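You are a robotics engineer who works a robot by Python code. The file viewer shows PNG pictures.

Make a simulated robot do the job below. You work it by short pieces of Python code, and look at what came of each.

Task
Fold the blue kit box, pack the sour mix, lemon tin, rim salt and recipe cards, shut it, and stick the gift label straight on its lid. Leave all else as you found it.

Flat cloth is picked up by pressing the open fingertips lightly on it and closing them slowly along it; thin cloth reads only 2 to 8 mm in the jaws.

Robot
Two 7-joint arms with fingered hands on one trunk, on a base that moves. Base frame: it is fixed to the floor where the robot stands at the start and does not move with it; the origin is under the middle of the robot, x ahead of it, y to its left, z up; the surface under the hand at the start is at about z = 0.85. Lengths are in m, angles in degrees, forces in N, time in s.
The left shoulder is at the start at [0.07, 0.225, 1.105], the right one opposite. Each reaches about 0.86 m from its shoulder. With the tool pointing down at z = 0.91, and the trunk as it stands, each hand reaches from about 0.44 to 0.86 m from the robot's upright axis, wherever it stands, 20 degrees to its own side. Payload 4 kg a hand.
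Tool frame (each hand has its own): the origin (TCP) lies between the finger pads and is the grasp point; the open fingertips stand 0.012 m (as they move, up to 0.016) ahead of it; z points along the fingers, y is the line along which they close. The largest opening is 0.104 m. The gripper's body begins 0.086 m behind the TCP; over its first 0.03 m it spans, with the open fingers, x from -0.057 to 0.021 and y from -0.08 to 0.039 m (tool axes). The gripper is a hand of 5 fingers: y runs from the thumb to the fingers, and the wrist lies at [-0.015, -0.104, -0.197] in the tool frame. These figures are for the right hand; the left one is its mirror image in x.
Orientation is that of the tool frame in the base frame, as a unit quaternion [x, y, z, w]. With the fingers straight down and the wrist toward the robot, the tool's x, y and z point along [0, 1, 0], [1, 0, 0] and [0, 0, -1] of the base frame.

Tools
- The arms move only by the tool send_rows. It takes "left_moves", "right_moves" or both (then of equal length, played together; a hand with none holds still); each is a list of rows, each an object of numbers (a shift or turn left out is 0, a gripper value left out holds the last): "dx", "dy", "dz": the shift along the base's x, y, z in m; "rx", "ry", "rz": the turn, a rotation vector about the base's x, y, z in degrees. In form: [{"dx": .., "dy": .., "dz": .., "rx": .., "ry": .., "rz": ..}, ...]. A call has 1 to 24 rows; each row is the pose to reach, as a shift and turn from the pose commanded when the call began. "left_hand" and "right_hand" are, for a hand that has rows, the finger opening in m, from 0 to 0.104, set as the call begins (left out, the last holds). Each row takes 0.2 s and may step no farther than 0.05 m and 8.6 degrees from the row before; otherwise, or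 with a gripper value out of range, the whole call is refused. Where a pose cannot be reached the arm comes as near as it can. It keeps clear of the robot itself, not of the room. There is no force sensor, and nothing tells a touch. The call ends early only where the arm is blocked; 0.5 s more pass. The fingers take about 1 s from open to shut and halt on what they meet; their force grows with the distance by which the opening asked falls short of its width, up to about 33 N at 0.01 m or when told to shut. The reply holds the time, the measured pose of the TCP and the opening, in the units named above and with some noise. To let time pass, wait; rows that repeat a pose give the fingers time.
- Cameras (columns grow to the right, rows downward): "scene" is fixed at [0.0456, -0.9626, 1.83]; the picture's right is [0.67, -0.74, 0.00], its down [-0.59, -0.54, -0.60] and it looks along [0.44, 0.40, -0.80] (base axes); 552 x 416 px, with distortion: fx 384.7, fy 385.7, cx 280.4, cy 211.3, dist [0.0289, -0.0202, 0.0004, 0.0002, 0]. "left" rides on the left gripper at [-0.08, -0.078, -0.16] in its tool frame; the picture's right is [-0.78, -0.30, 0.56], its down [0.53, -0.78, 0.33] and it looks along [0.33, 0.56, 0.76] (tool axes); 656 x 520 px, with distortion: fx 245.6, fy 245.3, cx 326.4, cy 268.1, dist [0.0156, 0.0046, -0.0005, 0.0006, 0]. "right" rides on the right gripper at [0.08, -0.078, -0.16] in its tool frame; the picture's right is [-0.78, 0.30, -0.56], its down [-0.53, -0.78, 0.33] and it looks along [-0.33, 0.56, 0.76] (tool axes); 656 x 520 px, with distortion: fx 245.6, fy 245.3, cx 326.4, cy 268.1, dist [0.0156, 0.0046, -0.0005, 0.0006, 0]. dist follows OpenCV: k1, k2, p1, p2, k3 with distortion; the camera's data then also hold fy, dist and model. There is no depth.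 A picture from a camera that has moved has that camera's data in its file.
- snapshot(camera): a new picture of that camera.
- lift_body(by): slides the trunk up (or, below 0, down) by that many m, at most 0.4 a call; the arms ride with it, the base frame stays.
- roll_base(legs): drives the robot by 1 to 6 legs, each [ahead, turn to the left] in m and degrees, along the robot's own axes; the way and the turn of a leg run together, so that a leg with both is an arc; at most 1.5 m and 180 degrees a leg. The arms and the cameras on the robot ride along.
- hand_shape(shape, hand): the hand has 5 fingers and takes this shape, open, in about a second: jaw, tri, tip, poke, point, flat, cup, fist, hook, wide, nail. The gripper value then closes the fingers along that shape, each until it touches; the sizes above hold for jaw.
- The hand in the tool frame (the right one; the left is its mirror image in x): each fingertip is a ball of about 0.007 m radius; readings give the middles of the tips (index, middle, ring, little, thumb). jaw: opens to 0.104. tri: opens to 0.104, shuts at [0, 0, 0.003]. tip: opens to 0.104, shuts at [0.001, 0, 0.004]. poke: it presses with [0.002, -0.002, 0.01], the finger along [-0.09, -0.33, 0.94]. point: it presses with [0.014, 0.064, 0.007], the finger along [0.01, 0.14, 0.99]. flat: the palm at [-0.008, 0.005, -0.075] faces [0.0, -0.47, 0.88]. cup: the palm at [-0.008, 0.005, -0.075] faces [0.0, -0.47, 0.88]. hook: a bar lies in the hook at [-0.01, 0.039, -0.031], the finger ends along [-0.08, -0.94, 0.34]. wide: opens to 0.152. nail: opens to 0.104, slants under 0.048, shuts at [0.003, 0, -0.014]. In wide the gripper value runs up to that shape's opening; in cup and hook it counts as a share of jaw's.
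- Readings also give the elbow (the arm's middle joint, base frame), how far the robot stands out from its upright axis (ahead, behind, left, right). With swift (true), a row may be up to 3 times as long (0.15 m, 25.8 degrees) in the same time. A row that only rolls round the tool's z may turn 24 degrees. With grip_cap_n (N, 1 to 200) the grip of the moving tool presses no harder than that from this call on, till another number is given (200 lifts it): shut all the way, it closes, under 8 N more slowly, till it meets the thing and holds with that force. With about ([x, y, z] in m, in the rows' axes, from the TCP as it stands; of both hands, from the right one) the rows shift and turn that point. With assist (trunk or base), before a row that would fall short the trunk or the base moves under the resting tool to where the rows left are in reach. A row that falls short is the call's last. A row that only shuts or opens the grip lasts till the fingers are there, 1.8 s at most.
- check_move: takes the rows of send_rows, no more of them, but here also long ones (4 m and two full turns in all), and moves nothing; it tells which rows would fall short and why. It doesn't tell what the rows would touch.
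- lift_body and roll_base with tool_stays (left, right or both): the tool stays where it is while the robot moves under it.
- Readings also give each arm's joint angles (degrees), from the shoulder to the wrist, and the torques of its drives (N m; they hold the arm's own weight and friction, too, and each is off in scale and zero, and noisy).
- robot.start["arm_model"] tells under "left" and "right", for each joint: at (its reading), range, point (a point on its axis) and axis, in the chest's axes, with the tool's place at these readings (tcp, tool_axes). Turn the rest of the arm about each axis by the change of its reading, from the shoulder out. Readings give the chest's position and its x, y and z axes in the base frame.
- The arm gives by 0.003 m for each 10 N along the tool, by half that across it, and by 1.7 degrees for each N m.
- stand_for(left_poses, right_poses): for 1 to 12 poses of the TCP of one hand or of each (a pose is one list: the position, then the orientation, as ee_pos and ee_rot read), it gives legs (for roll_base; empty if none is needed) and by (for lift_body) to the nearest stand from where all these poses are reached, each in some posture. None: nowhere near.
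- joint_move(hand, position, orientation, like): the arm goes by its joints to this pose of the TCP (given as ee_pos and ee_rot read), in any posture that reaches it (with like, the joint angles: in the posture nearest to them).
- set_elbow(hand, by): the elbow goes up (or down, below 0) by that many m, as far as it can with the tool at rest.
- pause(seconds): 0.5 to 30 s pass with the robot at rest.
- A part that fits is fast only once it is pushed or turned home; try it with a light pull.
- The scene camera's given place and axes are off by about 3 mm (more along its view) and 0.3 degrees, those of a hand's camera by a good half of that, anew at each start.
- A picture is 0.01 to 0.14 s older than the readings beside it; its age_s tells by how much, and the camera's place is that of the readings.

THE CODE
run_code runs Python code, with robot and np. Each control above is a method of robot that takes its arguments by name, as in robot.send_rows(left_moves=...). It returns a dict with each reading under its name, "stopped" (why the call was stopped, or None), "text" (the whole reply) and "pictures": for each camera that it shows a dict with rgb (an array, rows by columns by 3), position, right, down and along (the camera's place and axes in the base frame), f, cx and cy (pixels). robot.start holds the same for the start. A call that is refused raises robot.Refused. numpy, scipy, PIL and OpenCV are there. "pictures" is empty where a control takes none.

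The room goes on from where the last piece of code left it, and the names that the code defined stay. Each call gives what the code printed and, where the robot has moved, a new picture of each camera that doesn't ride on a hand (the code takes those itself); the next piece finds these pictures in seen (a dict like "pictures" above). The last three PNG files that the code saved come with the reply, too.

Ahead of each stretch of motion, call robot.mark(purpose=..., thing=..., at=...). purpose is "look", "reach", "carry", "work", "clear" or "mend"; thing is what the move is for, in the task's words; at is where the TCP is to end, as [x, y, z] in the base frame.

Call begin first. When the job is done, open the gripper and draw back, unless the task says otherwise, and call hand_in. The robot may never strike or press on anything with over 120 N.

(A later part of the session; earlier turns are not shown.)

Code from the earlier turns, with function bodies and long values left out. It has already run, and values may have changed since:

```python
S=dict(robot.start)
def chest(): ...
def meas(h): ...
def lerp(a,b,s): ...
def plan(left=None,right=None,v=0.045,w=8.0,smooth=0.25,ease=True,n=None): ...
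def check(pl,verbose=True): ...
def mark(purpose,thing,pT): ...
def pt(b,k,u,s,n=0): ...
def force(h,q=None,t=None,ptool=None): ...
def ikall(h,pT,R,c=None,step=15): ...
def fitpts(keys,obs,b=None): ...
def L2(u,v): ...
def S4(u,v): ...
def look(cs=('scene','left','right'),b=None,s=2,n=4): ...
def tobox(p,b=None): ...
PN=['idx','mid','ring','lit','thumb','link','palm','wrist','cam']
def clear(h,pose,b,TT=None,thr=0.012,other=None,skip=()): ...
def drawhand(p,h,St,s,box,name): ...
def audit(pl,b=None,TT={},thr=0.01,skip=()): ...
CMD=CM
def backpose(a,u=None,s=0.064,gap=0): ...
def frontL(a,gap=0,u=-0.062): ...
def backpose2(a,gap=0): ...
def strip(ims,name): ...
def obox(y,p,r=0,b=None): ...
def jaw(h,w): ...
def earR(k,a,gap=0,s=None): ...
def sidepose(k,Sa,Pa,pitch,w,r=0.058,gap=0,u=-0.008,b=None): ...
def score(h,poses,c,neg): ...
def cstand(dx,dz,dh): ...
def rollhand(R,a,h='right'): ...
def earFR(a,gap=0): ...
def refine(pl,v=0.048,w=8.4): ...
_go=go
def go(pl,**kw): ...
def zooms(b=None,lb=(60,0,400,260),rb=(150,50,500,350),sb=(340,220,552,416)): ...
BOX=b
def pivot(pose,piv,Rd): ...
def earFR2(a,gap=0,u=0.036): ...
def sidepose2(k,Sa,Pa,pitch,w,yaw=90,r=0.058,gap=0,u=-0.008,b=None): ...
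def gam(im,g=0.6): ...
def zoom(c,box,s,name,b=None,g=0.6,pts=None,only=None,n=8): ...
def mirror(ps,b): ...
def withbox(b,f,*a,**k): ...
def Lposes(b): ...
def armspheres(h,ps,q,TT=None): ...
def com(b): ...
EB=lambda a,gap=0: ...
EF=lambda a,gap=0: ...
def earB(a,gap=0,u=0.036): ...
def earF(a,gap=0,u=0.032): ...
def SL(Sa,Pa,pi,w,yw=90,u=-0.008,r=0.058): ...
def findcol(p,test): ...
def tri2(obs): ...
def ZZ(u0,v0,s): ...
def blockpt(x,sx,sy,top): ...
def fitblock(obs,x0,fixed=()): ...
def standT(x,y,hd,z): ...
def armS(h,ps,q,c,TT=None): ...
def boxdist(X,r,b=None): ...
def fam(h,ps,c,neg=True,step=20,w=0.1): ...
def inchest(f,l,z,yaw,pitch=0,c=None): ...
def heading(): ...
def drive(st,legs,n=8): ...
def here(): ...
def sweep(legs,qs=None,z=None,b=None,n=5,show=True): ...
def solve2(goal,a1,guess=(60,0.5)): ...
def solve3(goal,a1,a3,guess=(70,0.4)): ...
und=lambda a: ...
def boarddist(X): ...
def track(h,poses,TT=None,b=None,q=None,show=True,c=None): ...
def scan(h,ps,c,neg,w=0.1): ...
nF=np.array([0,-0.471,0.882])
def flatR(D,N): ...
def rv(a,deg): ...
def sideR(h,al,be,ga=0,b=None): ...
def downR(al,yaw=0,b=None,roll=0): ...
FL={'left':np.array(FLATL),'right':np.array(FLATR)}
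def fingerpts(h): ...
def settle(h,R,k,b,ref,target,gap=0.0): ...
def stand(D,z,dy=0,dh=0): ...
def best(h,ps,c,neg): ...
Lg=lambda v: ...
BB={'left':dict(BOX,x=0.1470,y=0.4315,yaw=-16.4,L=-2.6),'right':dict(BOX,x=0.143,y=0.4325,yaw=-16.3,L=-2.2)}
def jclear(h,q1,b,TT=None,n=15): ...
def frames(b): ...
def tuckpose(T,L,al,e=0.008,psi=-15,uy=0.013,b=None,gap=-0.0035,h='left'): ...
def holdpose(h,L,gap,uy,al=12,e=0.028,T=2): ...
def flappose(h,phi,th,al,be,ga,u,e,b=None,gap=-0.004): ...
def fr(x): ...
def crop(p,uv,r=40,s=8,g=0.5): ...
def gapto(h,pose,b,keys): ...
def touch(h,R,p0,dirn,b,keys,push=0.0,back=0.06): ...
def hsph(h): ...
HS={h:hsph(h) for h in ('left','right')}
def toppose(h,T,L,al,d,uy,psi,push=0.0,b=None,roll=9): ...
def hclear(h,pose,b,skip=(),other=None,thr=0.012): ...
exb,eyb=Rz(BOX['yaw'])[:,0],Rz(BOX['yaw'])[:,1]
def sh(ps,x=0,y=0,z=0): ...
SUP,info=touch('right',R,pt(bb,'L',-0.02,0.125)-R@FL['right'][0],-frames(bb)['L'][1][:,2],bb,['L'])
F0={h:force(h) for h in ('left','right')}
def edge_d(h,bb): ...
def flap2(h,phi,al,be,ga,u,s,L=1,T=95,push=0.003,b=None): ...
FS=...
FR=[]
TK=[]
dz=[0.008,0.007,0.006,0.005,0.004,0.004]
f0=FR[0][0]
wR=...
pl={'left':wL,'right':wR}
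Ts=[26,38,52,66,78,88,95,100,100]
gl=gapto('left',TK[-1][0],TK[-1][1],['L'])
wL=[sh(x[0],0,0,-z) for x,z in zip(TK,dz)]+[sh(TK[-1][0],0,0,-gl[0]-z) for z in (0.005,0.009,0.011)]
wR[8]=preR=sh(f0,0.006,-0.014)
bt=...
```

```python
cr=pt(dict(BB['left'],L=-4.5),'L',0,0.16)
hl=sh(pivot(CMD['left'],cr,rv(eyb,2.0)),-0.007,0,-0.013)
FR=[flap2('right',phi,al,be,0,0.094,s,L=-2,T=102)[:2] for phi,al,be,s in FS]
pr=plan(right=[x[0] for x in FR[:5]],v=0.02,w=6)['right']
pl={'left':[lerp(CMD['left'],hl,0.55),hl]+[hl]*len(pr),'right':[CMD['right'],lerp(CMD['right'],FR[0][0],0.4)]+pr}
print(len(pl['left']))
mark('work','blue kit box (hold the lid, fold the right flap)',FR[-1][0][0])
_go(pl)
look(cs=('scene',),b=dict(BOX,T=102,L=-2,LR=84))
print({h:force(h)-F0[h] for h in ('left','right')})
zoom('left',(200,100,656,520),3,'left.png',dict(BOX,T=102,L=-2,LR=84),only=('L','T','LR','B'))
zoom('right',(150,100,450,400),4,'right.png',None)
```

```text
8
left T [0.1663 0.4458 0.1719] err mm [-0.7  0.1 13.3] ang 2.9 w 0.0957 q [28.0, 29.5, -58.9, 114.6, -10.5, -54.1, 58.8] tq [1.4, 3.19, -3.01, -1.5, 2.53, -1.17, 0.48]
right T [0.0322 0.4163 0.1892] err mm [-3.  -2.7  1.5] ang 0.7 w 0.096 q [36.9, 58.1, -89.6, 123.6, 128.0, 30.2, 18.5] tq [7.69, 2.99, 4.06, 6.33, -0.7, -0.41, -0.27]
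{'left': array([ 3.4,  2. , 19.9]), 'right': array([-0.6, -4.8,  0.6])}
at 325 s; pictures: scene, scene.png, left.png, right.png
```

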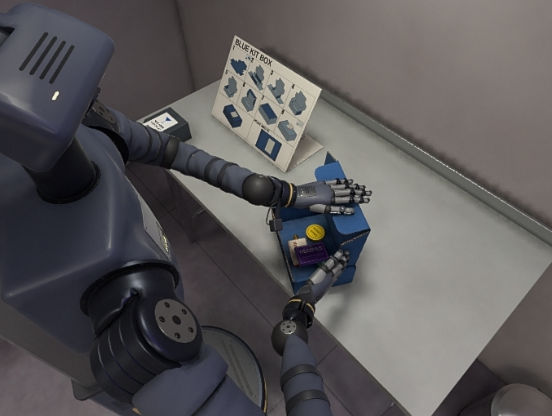

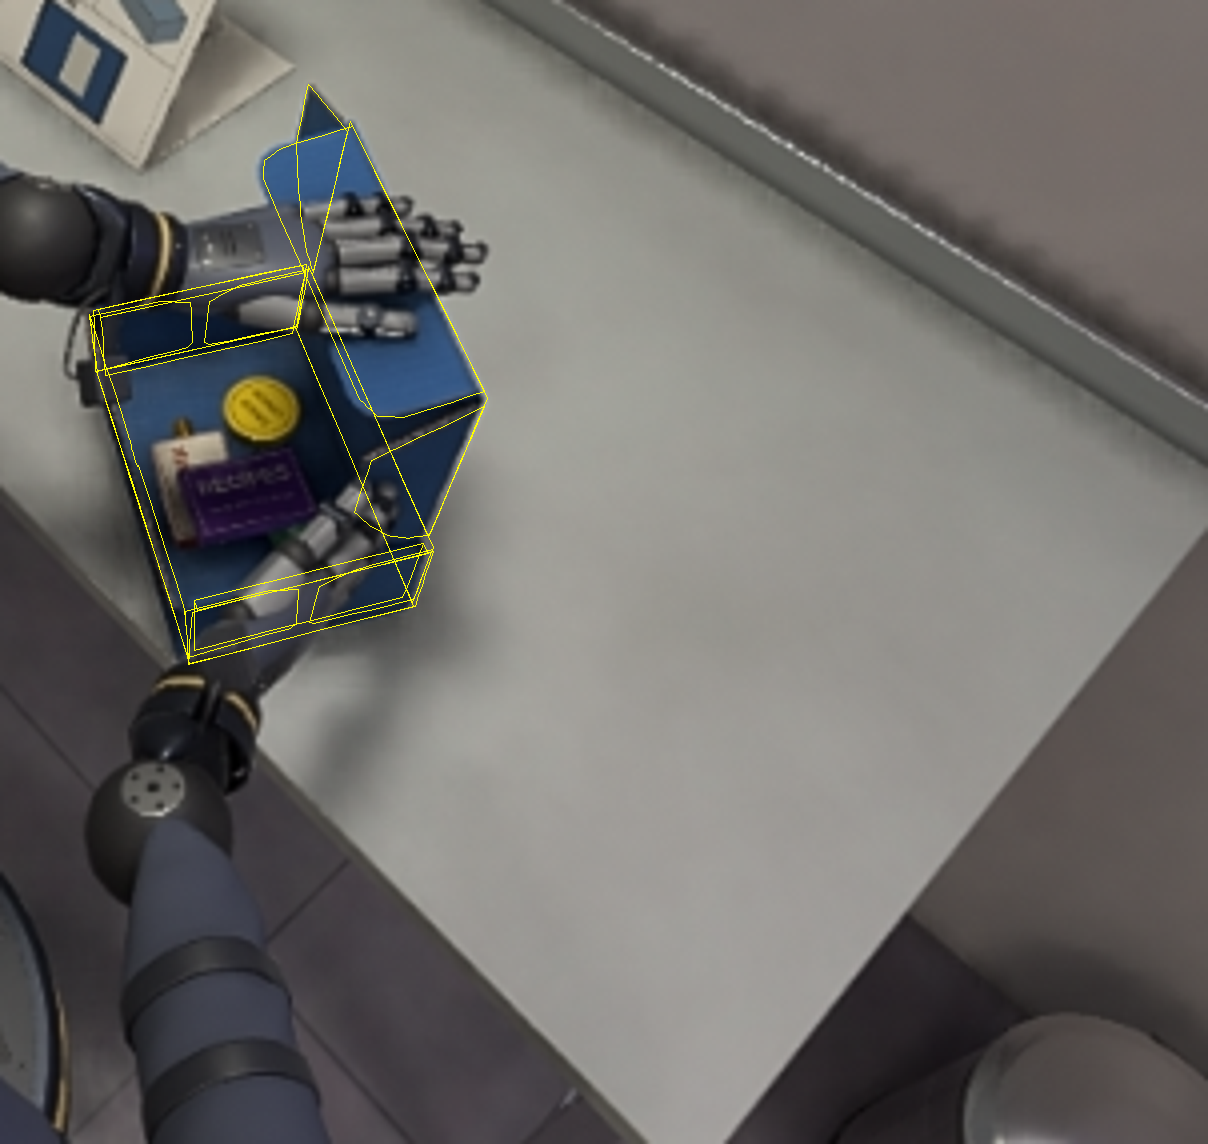

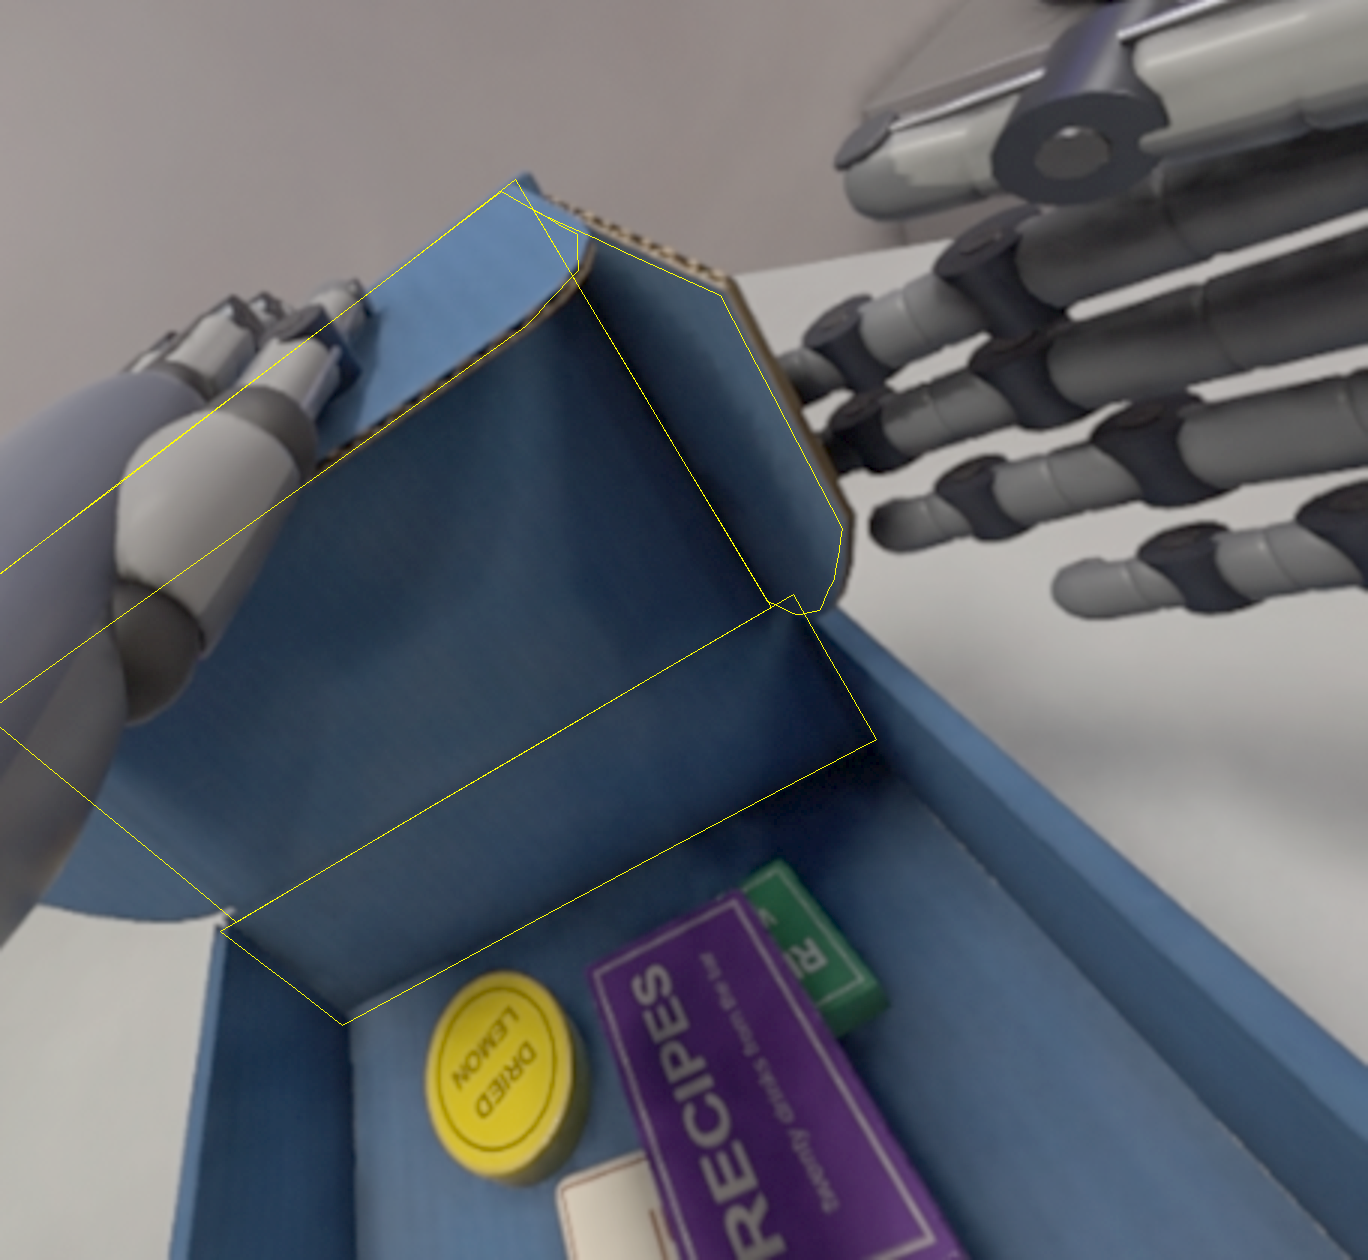

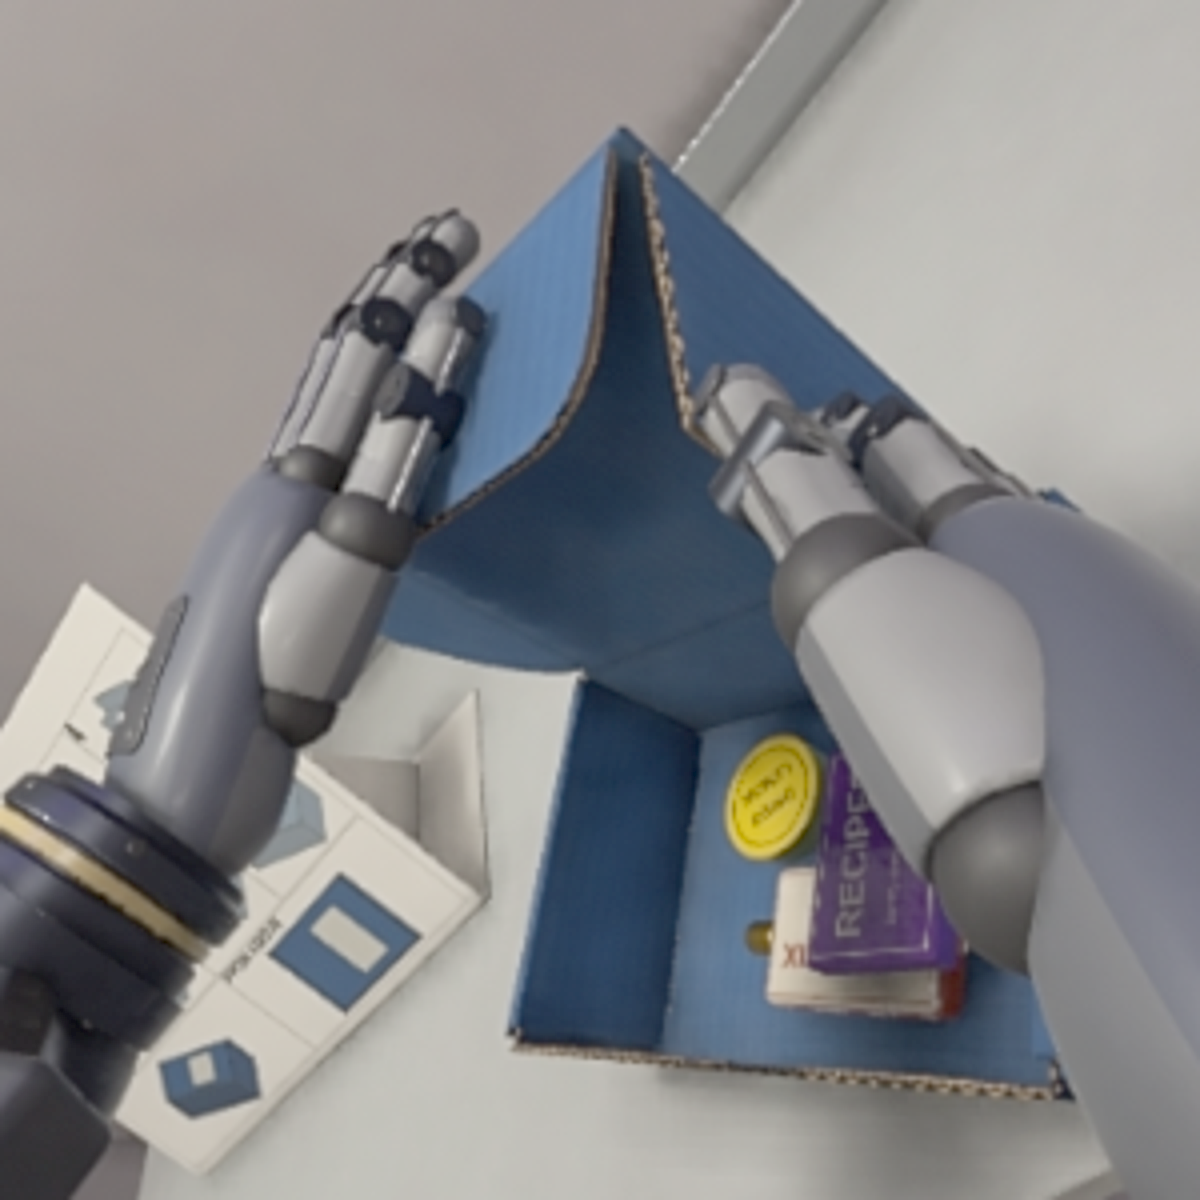

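```python
FR2=[flap2('right',phi,al,be,0,0.094,s,L=-2.5,T=102,push=0.0045)[:2] for phi,al,be,s in FS[5:]]
for ps,bb in FR2: print(hclear('right',ps,bb,skip=('LR',),other=meas('left'),thr=0.02))
pl=plan(right=[x[0] for x in FR2],v=0.014,w=6); print(len(pl['right']))
go(pl)
look(cs=('scene',),b=dict(BOX,T=102,L=-2,LR=137))
print({h:force(h)-F0[h] for h in ('left','right')})
zoom('left',(200,100,656,520),3,'left.png',dict(BOX,T=102,L=-2,LR=137),only=('L','T','LR','B'))
zoom('right',(150,100,450,400),4,'right.png',dict(BB['right'],T=102,L=-2,LR=137),only=('L','T','LR','B'))
```

```text
{'hand': ('idx', 'thumb', 74)}
{'hand': ('thumb', 'thumb', 67)}
{'T': ('thumb', 17), 'hand': ('thumb', 'thumb', 57)}
{'T': ('thumb', 10), 'hand': ('thumb', 'thumb', 47)}
5
right T [0.0591 0.4507 0.1867] err mm [-4.2 -2.6  0.5] ang 1.4 w 0.0001 q [39.2, 50.0, -90.3, 119.8, 133.8, 32.7, 12.9] tq [10.33, 1.34, 6.5, 4.98, -0.79, -0.38, -0.31]
{'left': array([ 5.3,  3.7, 22.9]), 'right': array([-7. , -7.2,  1.2])}
at 327 s; pictures: scene, scene.png, left.png, right.png
```

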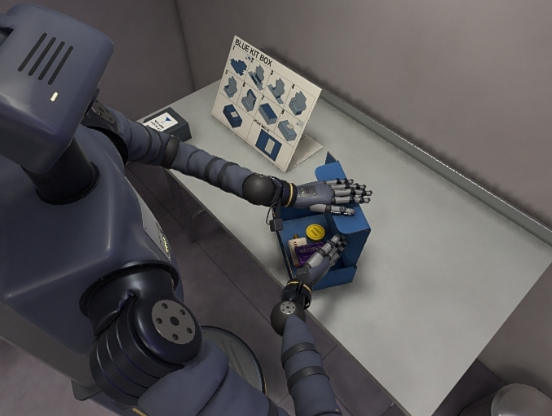

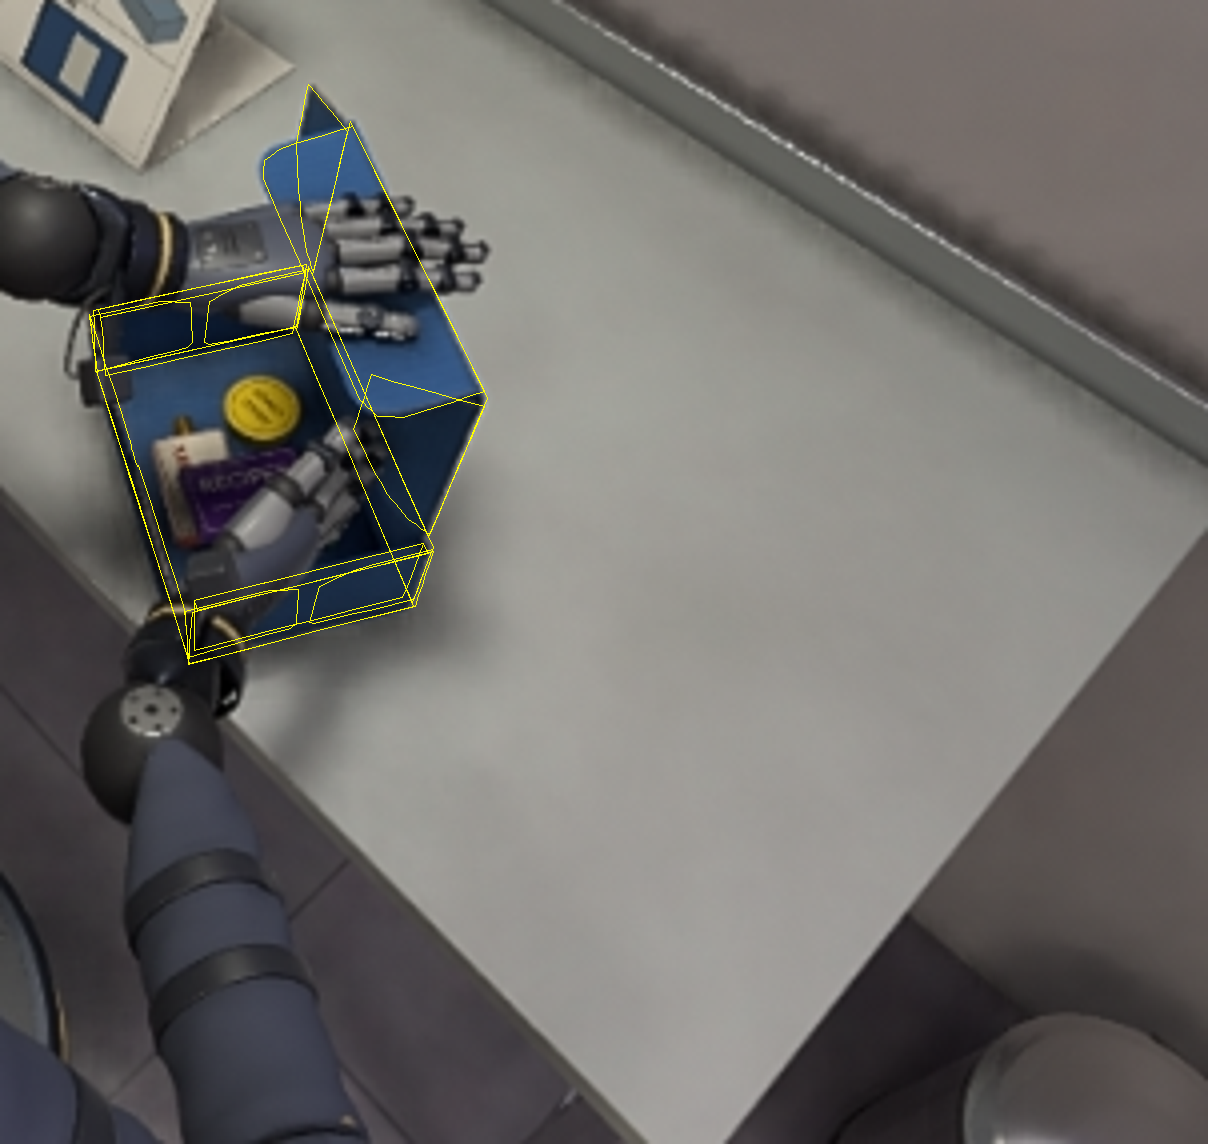

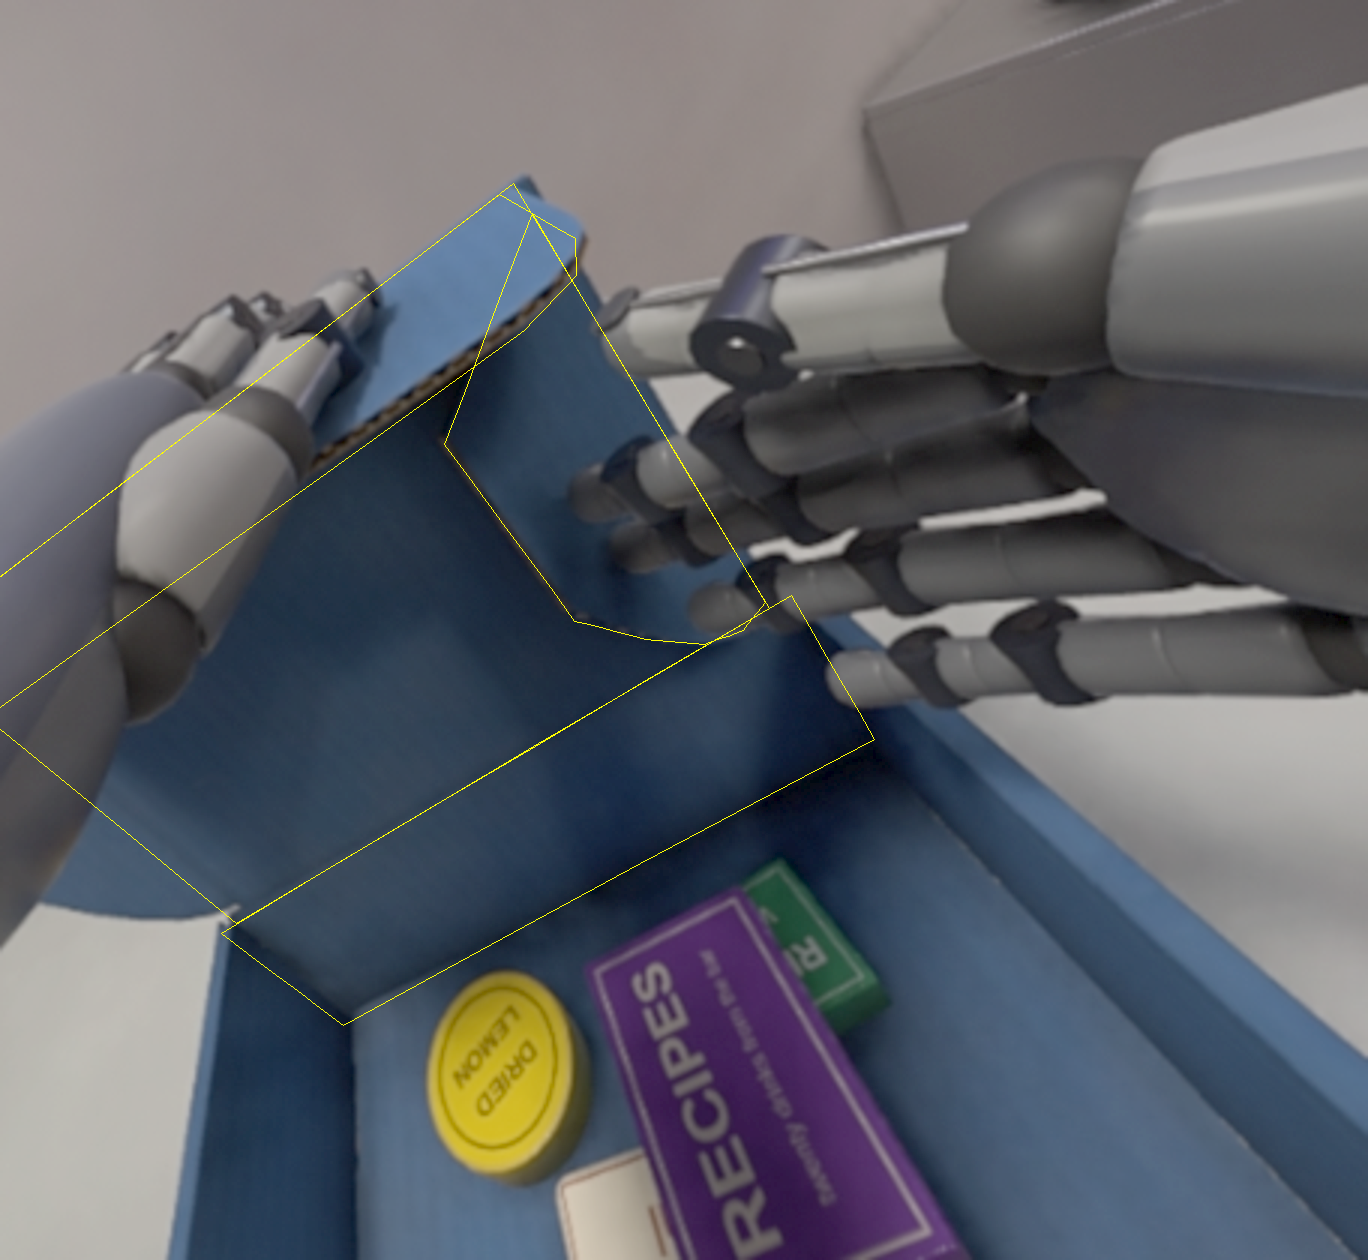

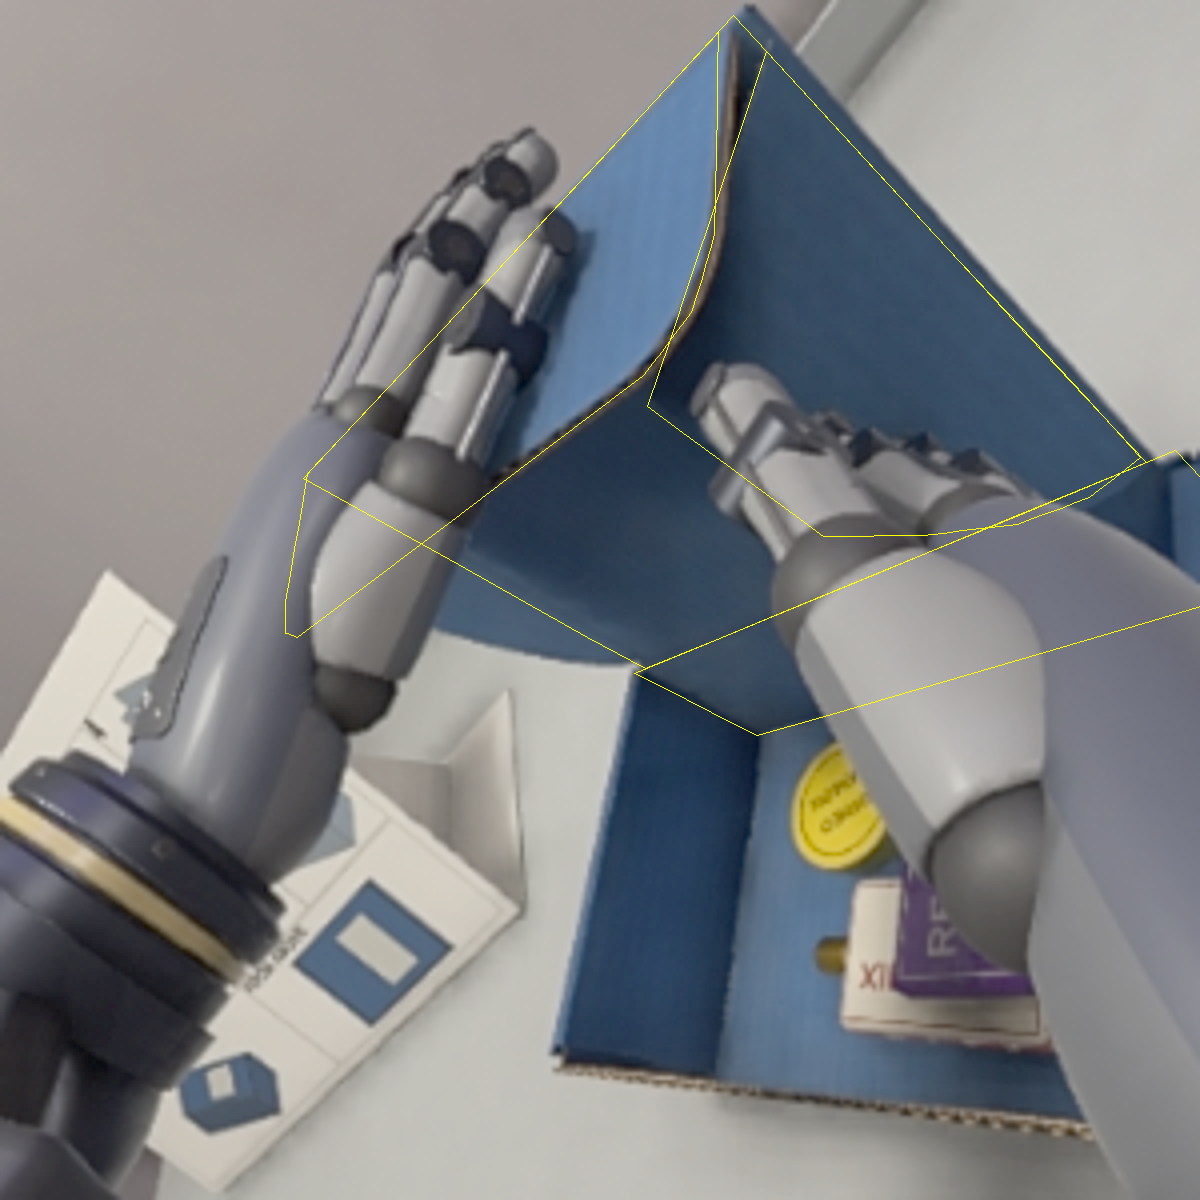

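```python
out=[flap2('right',phi,al,be,0,0.096,s,L=-2,T=102,push=pu)[0] for phi,al,be,s,pu in [(115,29,16,0.054,0.0),(95,29,16,0.056,-0.003),(82,30,17,0.062,-0.012)]]
pl=plan(right=out,v=0.025,w=6); print(len(pl['right']))
mark('clear','blue kit box (right flap)',out[-1][0])
go(pl)
look(cs=('scene',),b=dict(BOX,T=102,L=-2,LR=90))
print({h:force(h)-F0[h] for h in ('left','right')})
zoom('left',(200,100,656,520),3,'left.png',dict(BOX,T=102,L=-2,LR=90,y=0.4855),only=('L','T','LR','B'))
zoom('right',(150,100,450,400),4,'right.png',dict(BB['right'],T=102,L=-2,LR=90),only=('L','T','LR','B'))
```

```text
4
right T [0.0213 0.4061 0.1891] err mm [-0.2 -0.  -1. ] ang 0.2 w 0.0001 q [33.9, 61.0, -87.1, 124.4, 123.5, 27.7, 22.2] tq [7.32, 5.32, 4.82, 5.1, -0.53, 0.32, -0.24]
{'left': array([ 4.9,  2.8, 22.9]), 'right': array([-1.2, -1.3,  0.5])}
at 329 s; pictures: scene, scene.png, left.png, right.png
```

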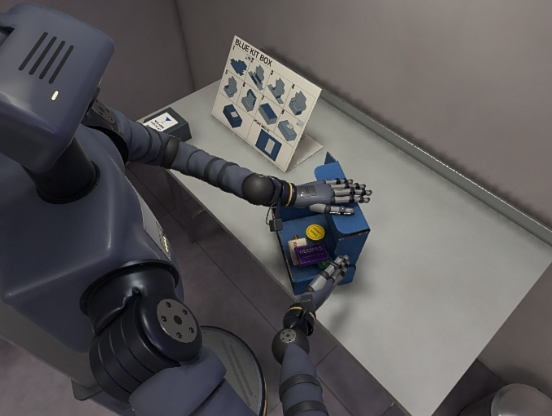

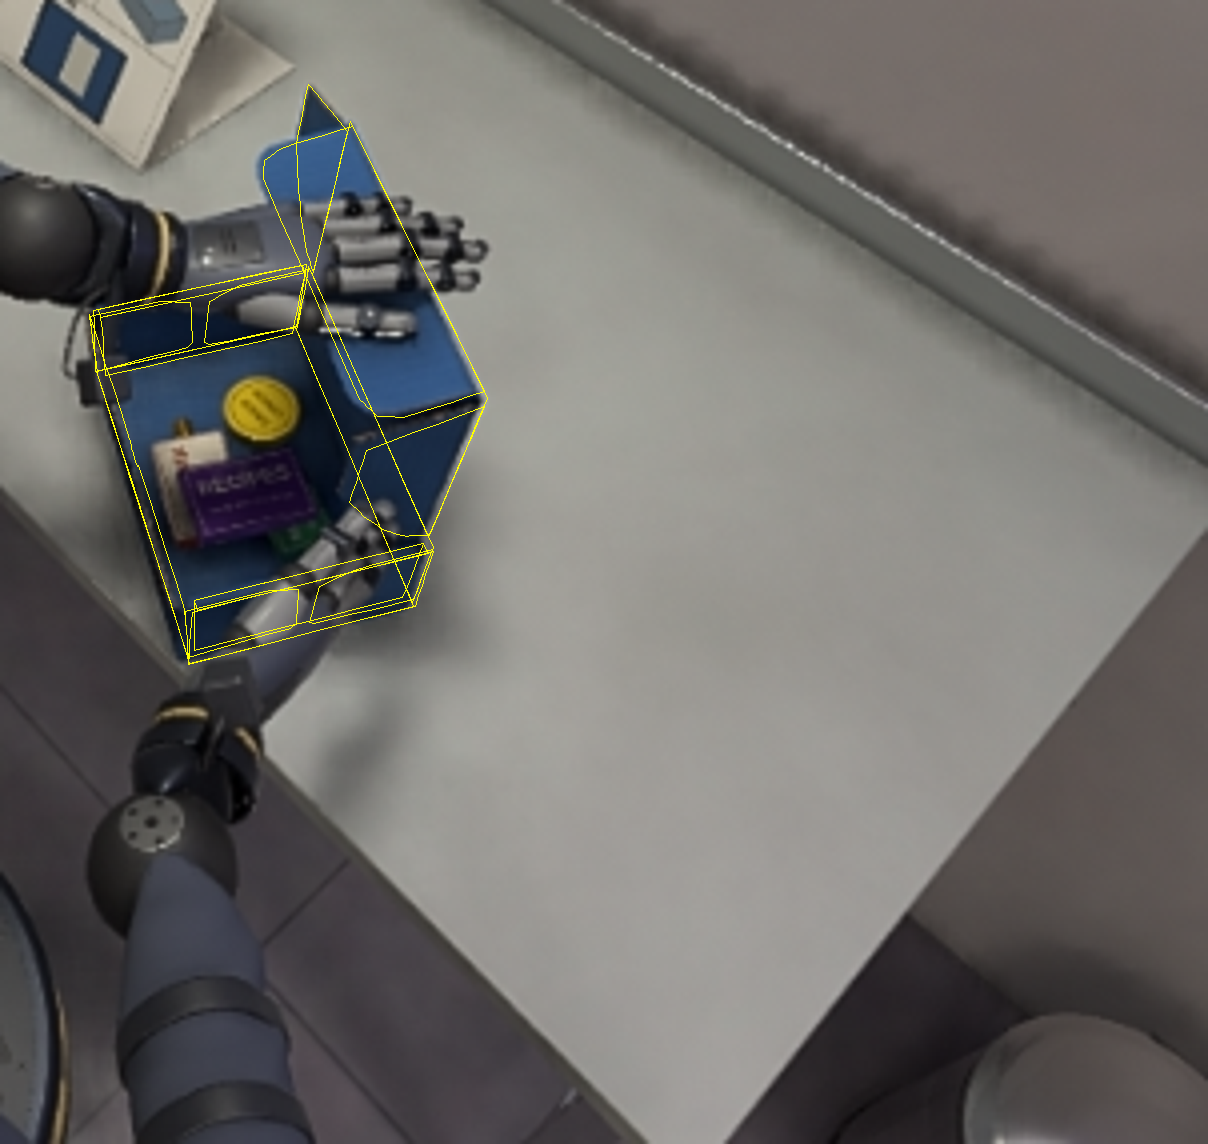

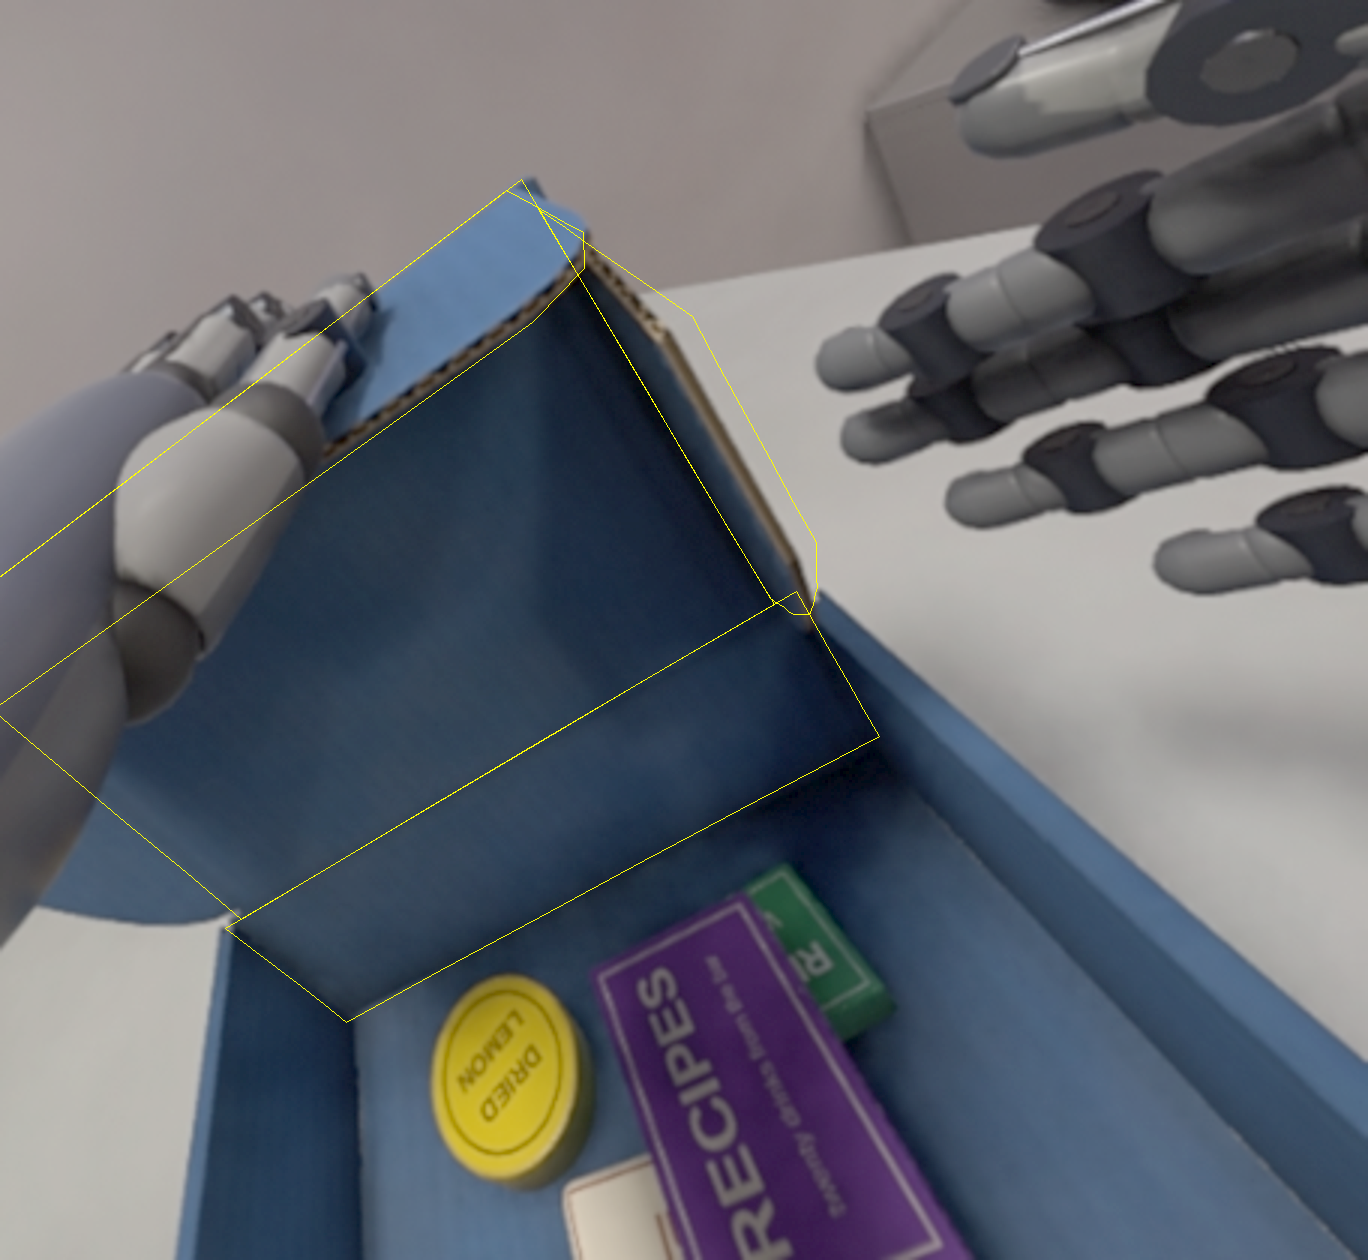

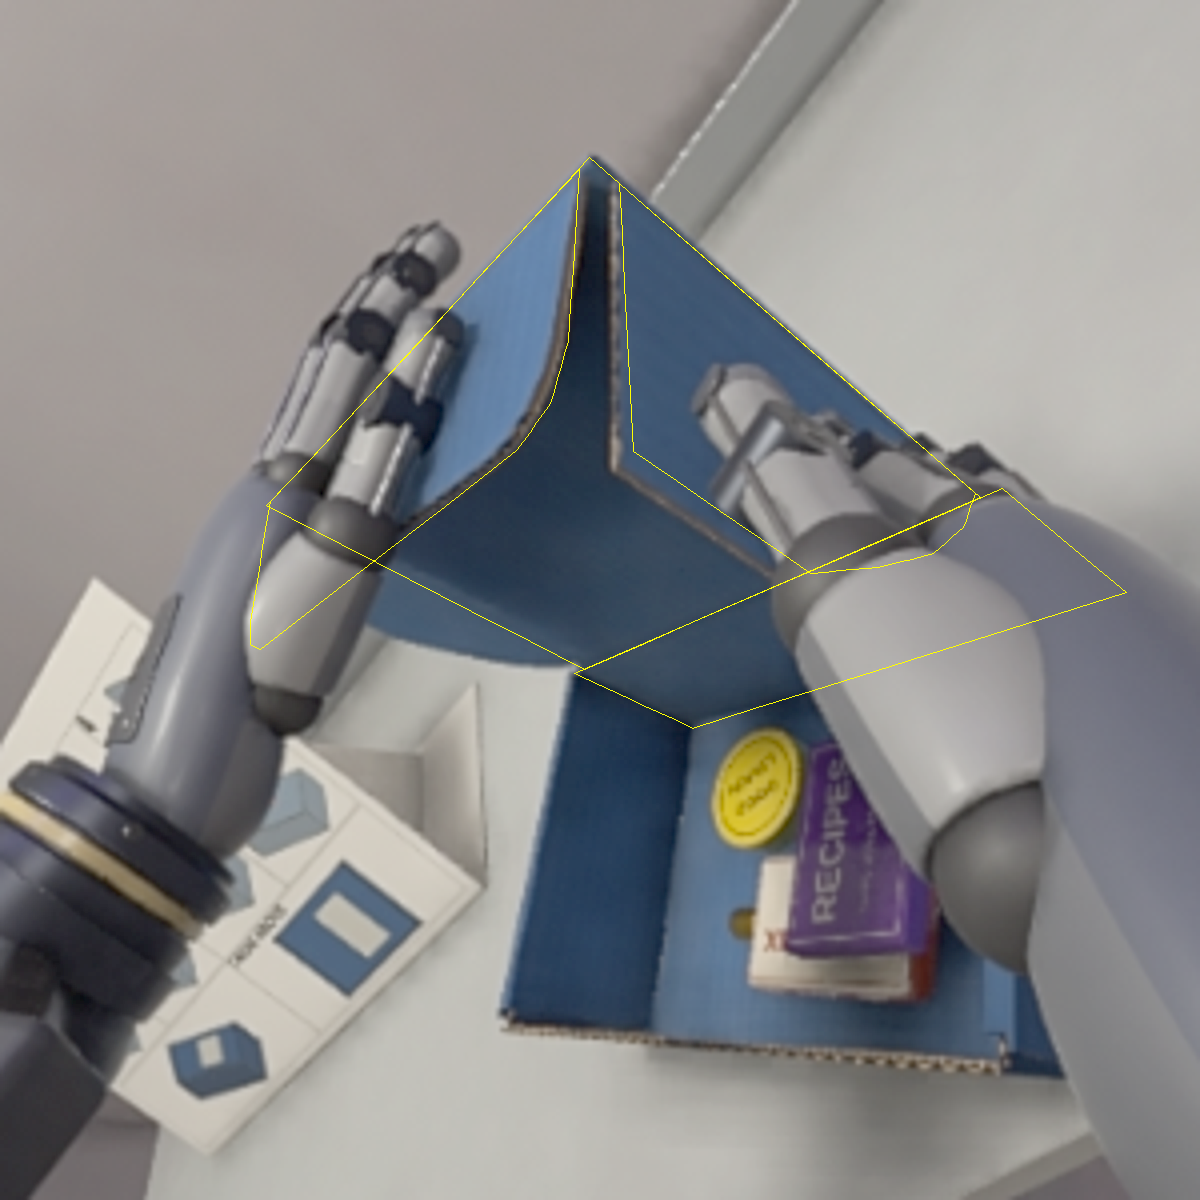

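```python
zl=ZZ(200,100,3)
bl=fitpts(['x','y','yaw','L','LR'],[('left','L',-0.1145,0.16,zl(533,183)),('left','LR',0.129,0.069,zl(664,336)),('left','LR',0.07,0.069,zl(796,562)),('left','L',0.1145,0,zl(243,920)),('left','base',0.1165,0.080,zl(352,1016)),('left','base',-0.1165,0.080,zl(888,760))],dict(BB['left'],T=102,L=-2,LR=95))
BOX.update(LR=95,T=66,L=0)
for h in BB: BB[h].update(LR=95,T=66,L=0)
# right holder
TH=[]
for T,L,al,d in [(66,0,-2,0.004),(78,0,-2,0.002),(90,-1,-1,0.0)]:
    ps,bb,info=toppose('right',T,L,al,d,0.0,14,roll=5); TH.append((ps,bb)); print(T,np.round(tobox(ps[0]),3),info,gapto('right',ps,bb,['L']))
print(ikall('right',*TH[-1][0],chest(),20))
FSL=[(0,55,26,0.052),(12,54,26,0.05),(25,51,24,0.047),(42,44,20,0.048),(56,39,19,0.05),(70,34,18,0.052),(84,30,17,0.053),(98,28,16,0.053),(112,28,16,0.053),(124,29,16,0.053),(134,31,16,0.053)]
FLp=[]
for phi,al,be,s in FSL:
    ps,bb,info=flap2('left',phi,al,be,0,0.10 if phi<30 else 0.094,s,L=-1,T=100); FLp.append((ps,bb)); print(phi,np.round(tobox(ps[0]),3),info,hclear('left',ps,bb,skip=('LL',),other=TH[-1][0],thr=0.02))
track('left',[x[0] for x in FLp],FL['left'],[x[1] for x in FLp]); pass
```

```text
{'x': 0.1336, 'y': 0.4891, 'yaw': -28.9, 'L': -3.9, 'LR': 94.5} [-1.4 -1.8 -0.2 -0.8  0.3  1.1  0.1 -0.8  2.5  0.7 -1.4  1. ]
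66 [0.05  0.023 0.211] ('T', 'thumb', 'd 0.012 x 0.022', [0.035, 0.075, -0.01]) (np.float64(0.026429181999849557), 'L', np.int64(82))
78 [0.047 0.023 0.199] ('T', 'thumb', 'd 0.001 x 0.018', [0.029, 0.08, -0.01]) (np.float64(0.013646690241442463), 'L', np.int64(82))
90 [0.049 0.024 0.186] ('T', 'thumb', 'd 0.001 x 0.018', [0.029, 0.076, -0.013]) (np.float64(0.0007733251874496644), 'L', np.int64(81))
[(array([ 101.5418241 ,   -8.70534458, -139.17675543,  102.68227425,
         25.74210597,  -77.73024502,  146.84293627]), np.float64(7.823244569012388), array([-0.01721668,  0.31179635,  0.54894922])), (array([ 101.5418241 ,   -8.70534458, -139.17675543,  102.68227425,
       -154.25789403,   77.73024502,  -33.15706373]), np.float64(7.823244569012388), array([-0.01721668,  0.31179635,  0.54894922])), (array([  90.46261096,    1.63081581, -126.74192347,  102.68227425,
         16.22762756,  -83.50869586,  131.68275161]), np.float64(20.258076534787037), array([-0.02207444,  0.25490966,  0.48966102])), (array([  90.46261096,    1.63081581, -126.74192347,  102.68227425,
       -163.77237244,   83.50869586,  -48.31724839]), np.float64(0.22762756084347302), array([-0.02207444,  0.25490966,  0.48966102])), (array([  77.25389283,    9.12092478, -112.37296784,  102.68227425,
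          5.60013955,  -86.56741293,  115.88850729]), np.float64(28.432587072534105), array([-0.04336733,  0.21845899,  0.41900068])), (array([ 62.32733194,  12.89341598, -96.38250523, 102.68227425,
        -5.43881774, -86.59498312,  99.83242835]), np.float64(28.405016876858753), array([-0.07852709,  0.20684084,  0.34549089])), (array([ 46.832459  ,  12.38757427, -79.84855039, 102.68227425,
       -16.08039383, -83.58844481,  84.02944164]), np.float64(31.41155518797835), array([-0.12331296,  0.22145652,  0.27799802])), (array([ 46.832459  ,  12.38757427, -79.84855039, 102.68227425,
       163.91960617,  83.58844481, -95.97055836]), np.float64(0.08039382860442856), array([-0.12331296,  0.22145652,  0.27799802])), (array([ 32.22771809,   7.68425992, -64.16452419, 102.68227425,
       -25.61962775, -77.85446264,  68.85648242]), np.float64(30.68425991689162), array([-0.17232309,  0.26054317,  0.22466269])), (array([  32.22771809,    7.68425992,  -64.16452419,  102.68227425,
        154.38037225,   77.85446264, -111.14351758]), np.float64(9.619627751940243), array([-0.17232309,  0.26054317,  0.22466269])), (array([ 19.50211901,  -0.54682671, -50.24377342, 102.68227425,
       -33.5656835 , -69.89969239,  54.35528562]), np.float64(22.453173290719263), array([-0.21964613,  0.31938636,  0.19191795])), (array([  19.50211901,   -0.54682671,  -50.24377342,  102.68227425,
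        146.4343165 ,   69.89969239, -125.64471438]), np.float64(17.565683499318425), array([-0.21964613,  0.31938636,  0.19191795])), (array([  8.91167731, -11.41831386, -38.2323683 , 102.68227425,
       -39.54954793, -60.3037057 ,  40.16888201]), np.float64(11.581686135865056), array([-0.25957423,  0.39088873,  0.18371328])), (array([   8.91167731,  -11.41831386,  -38.2323683 ,  102.68227425,
        140.45045207,   60.3037057 , -139.83111799]), np.float64(11.581686135865056), array([-0.25957423,  0.39088873,  0.18371328]))]
0 [0.009 0.188 0.202] ('LL', 'idx', 'd 0.079 x -0.012', [0.111, 0.073, -0.007]) {'hand': ('idx', 'thumb', 120)}
12 [-0.006  0.186  0.203] ('LL', 'idx', 'd 0.083 x -0.011', [0.109, 0.07, -0.008]) {'hand': ('idx', 'thumb', 116)}
25 [-0.021  0.176  0.201] ('LL', 'idx', 'd 0.079 x -0.012', [0.11, 0.071, -0.008]) {'hand': ('idx', 'thumb', 110)}
42 [-0.038  0.158  0.19 ] ('LL', 'idx', 'd 0.105 x -0.011', [0.094, 0.048, -0.008]) {'hand': ('idx', 'thumb', 109)}
56 [-0.048  0.143  0.189] ('LL', 'idx', 'd 0.105 x -0.011', [0.094, 0.05, -0.008]) {'hand': ('idx', 'thumb', 105)}
70 [-0.056  0.125  0.189] ('LL', 'idx', 'd 0.105 x -0.011', [0.094, 0.052, -0.008]) {'hand': ('idx', 'thumb', 99)}
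84 [-0.061  0.106  0.187] ('LL', 'idx', 'd 0.105 x -0.011', [0.094, 0.053, -0.008]) {'hand': ('idx', 'thumb', 93)}
98 [-0.061  0.091  0.186] ('LL', 'mid', 'd 0.116 x 0.011', [0.07, 0.047, -0.008]) {'hand': ('idx', 'thumb', 87)}
112 [-0.06   0.079  0.186] ('LL', 'mid', 'd 0.116 x 0.011', [0.07, 0.048, -0.008]) {'hand': ('thumb', 'thumb', 77)}
124 [-0.057  0.072  0.186] ('LL', 'mid', 'd 0.116 x 0.011', [0.07, 0.048, -0.008]) {'T': ('thumb', 17), 'hand': ('thumb', 'thumb', 69)}
134 [-0.053  0.067  0.186] ('LL', 'mid', 'd 0.116 x 0.011', [0.07, 0.049, -0.008]) {'T': ('thumb', 12), 'hand': ('thumb', 'thumb', 62)}
left 0 [0.229 0.652 0.202] [  42   21    2   46   80 -109    4] e 0.0 0.0 elbow [0.02 0.83 0.29] board 0.041(-7) wall 0.290 arm-box LL 0.187
left 1 [0.214 0.656 0.203] [  37   22    4   54   81 -109    8] e 0.0 0.0 elbow [-0.    0.84  0.27] board 0.057(-7) wall 0.307 arm-box LL 0.187
left 2 [0.197 0.654 0.201] [  31   21    8   63   83 -107   11] e 0.0 0.0 elbow [-0.03  0.84  0.24] board 0.078(-7) wall 0.336 arm-box LL 0.188
left 3 [0.174 0.646 0.19 ] [  21   18   14   74   85 -102   14] e 0.0 0.0 elbow [-0.08  0.84  0.21] board 0.109(-35) wall 0.385 arm-box LL 0.192
left 4 [0.158 0.637 0.189] [ 14  15  16  83  84 -98  17] e 0.0 0.0 elbow [-0.11  0.83  0.2 ] board 0.127(-35) wall 0.409 arm-box LL 0.196
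left 5 [0.142 0.625 0.189] [  9  12  18  91  83 -94  20] e 0.0 0.0 elbow [-0.14  0.82  0.18] board 0.147(-35) wall 0.421 arm-box SL 0.197
left 6 [0.13  0.61  0.187] [  4   8  19  96  81 -90  21] e 0.0 0.0 elbow [-0.17  0.81  0.18] board 0.164(-35) wall 0.432 arm-box F 0.187
left 7 [0.123 0.596 0.186] [  2   6  19  99  79 -87  21] e 0.0 0.0 elbow [-0.19  0.8   0.17] board 0.176(-35) wall 0.438 arm-box SL 0.177
left 8 [0.119 0.585 0.186] [  2   5  18 100  78 -86  22] e 0.0 0.0 elbow [-0.19  0.79  0.17] board 0.185(-35) wall 0.442 arm-box SL 0.169
left 9 [0.118 0.577 0.186] [  2   4  17 100  78 -87  22] e 0.0 0.0 elbow [-0.19  0.79  0.17] board 0.189(-35) wall 0.443 arm-box SL 0.163
left 10 [0.119 0.572 0.186] [  4   5  16  98  78 -87  21] e 0.0 0.0 elbow [-0.18  0.79  0.17] board 0.190(-35) wall 0.443 arm-box SL 0.158
at 329 s; pictures: none, as the robot has not moved
```

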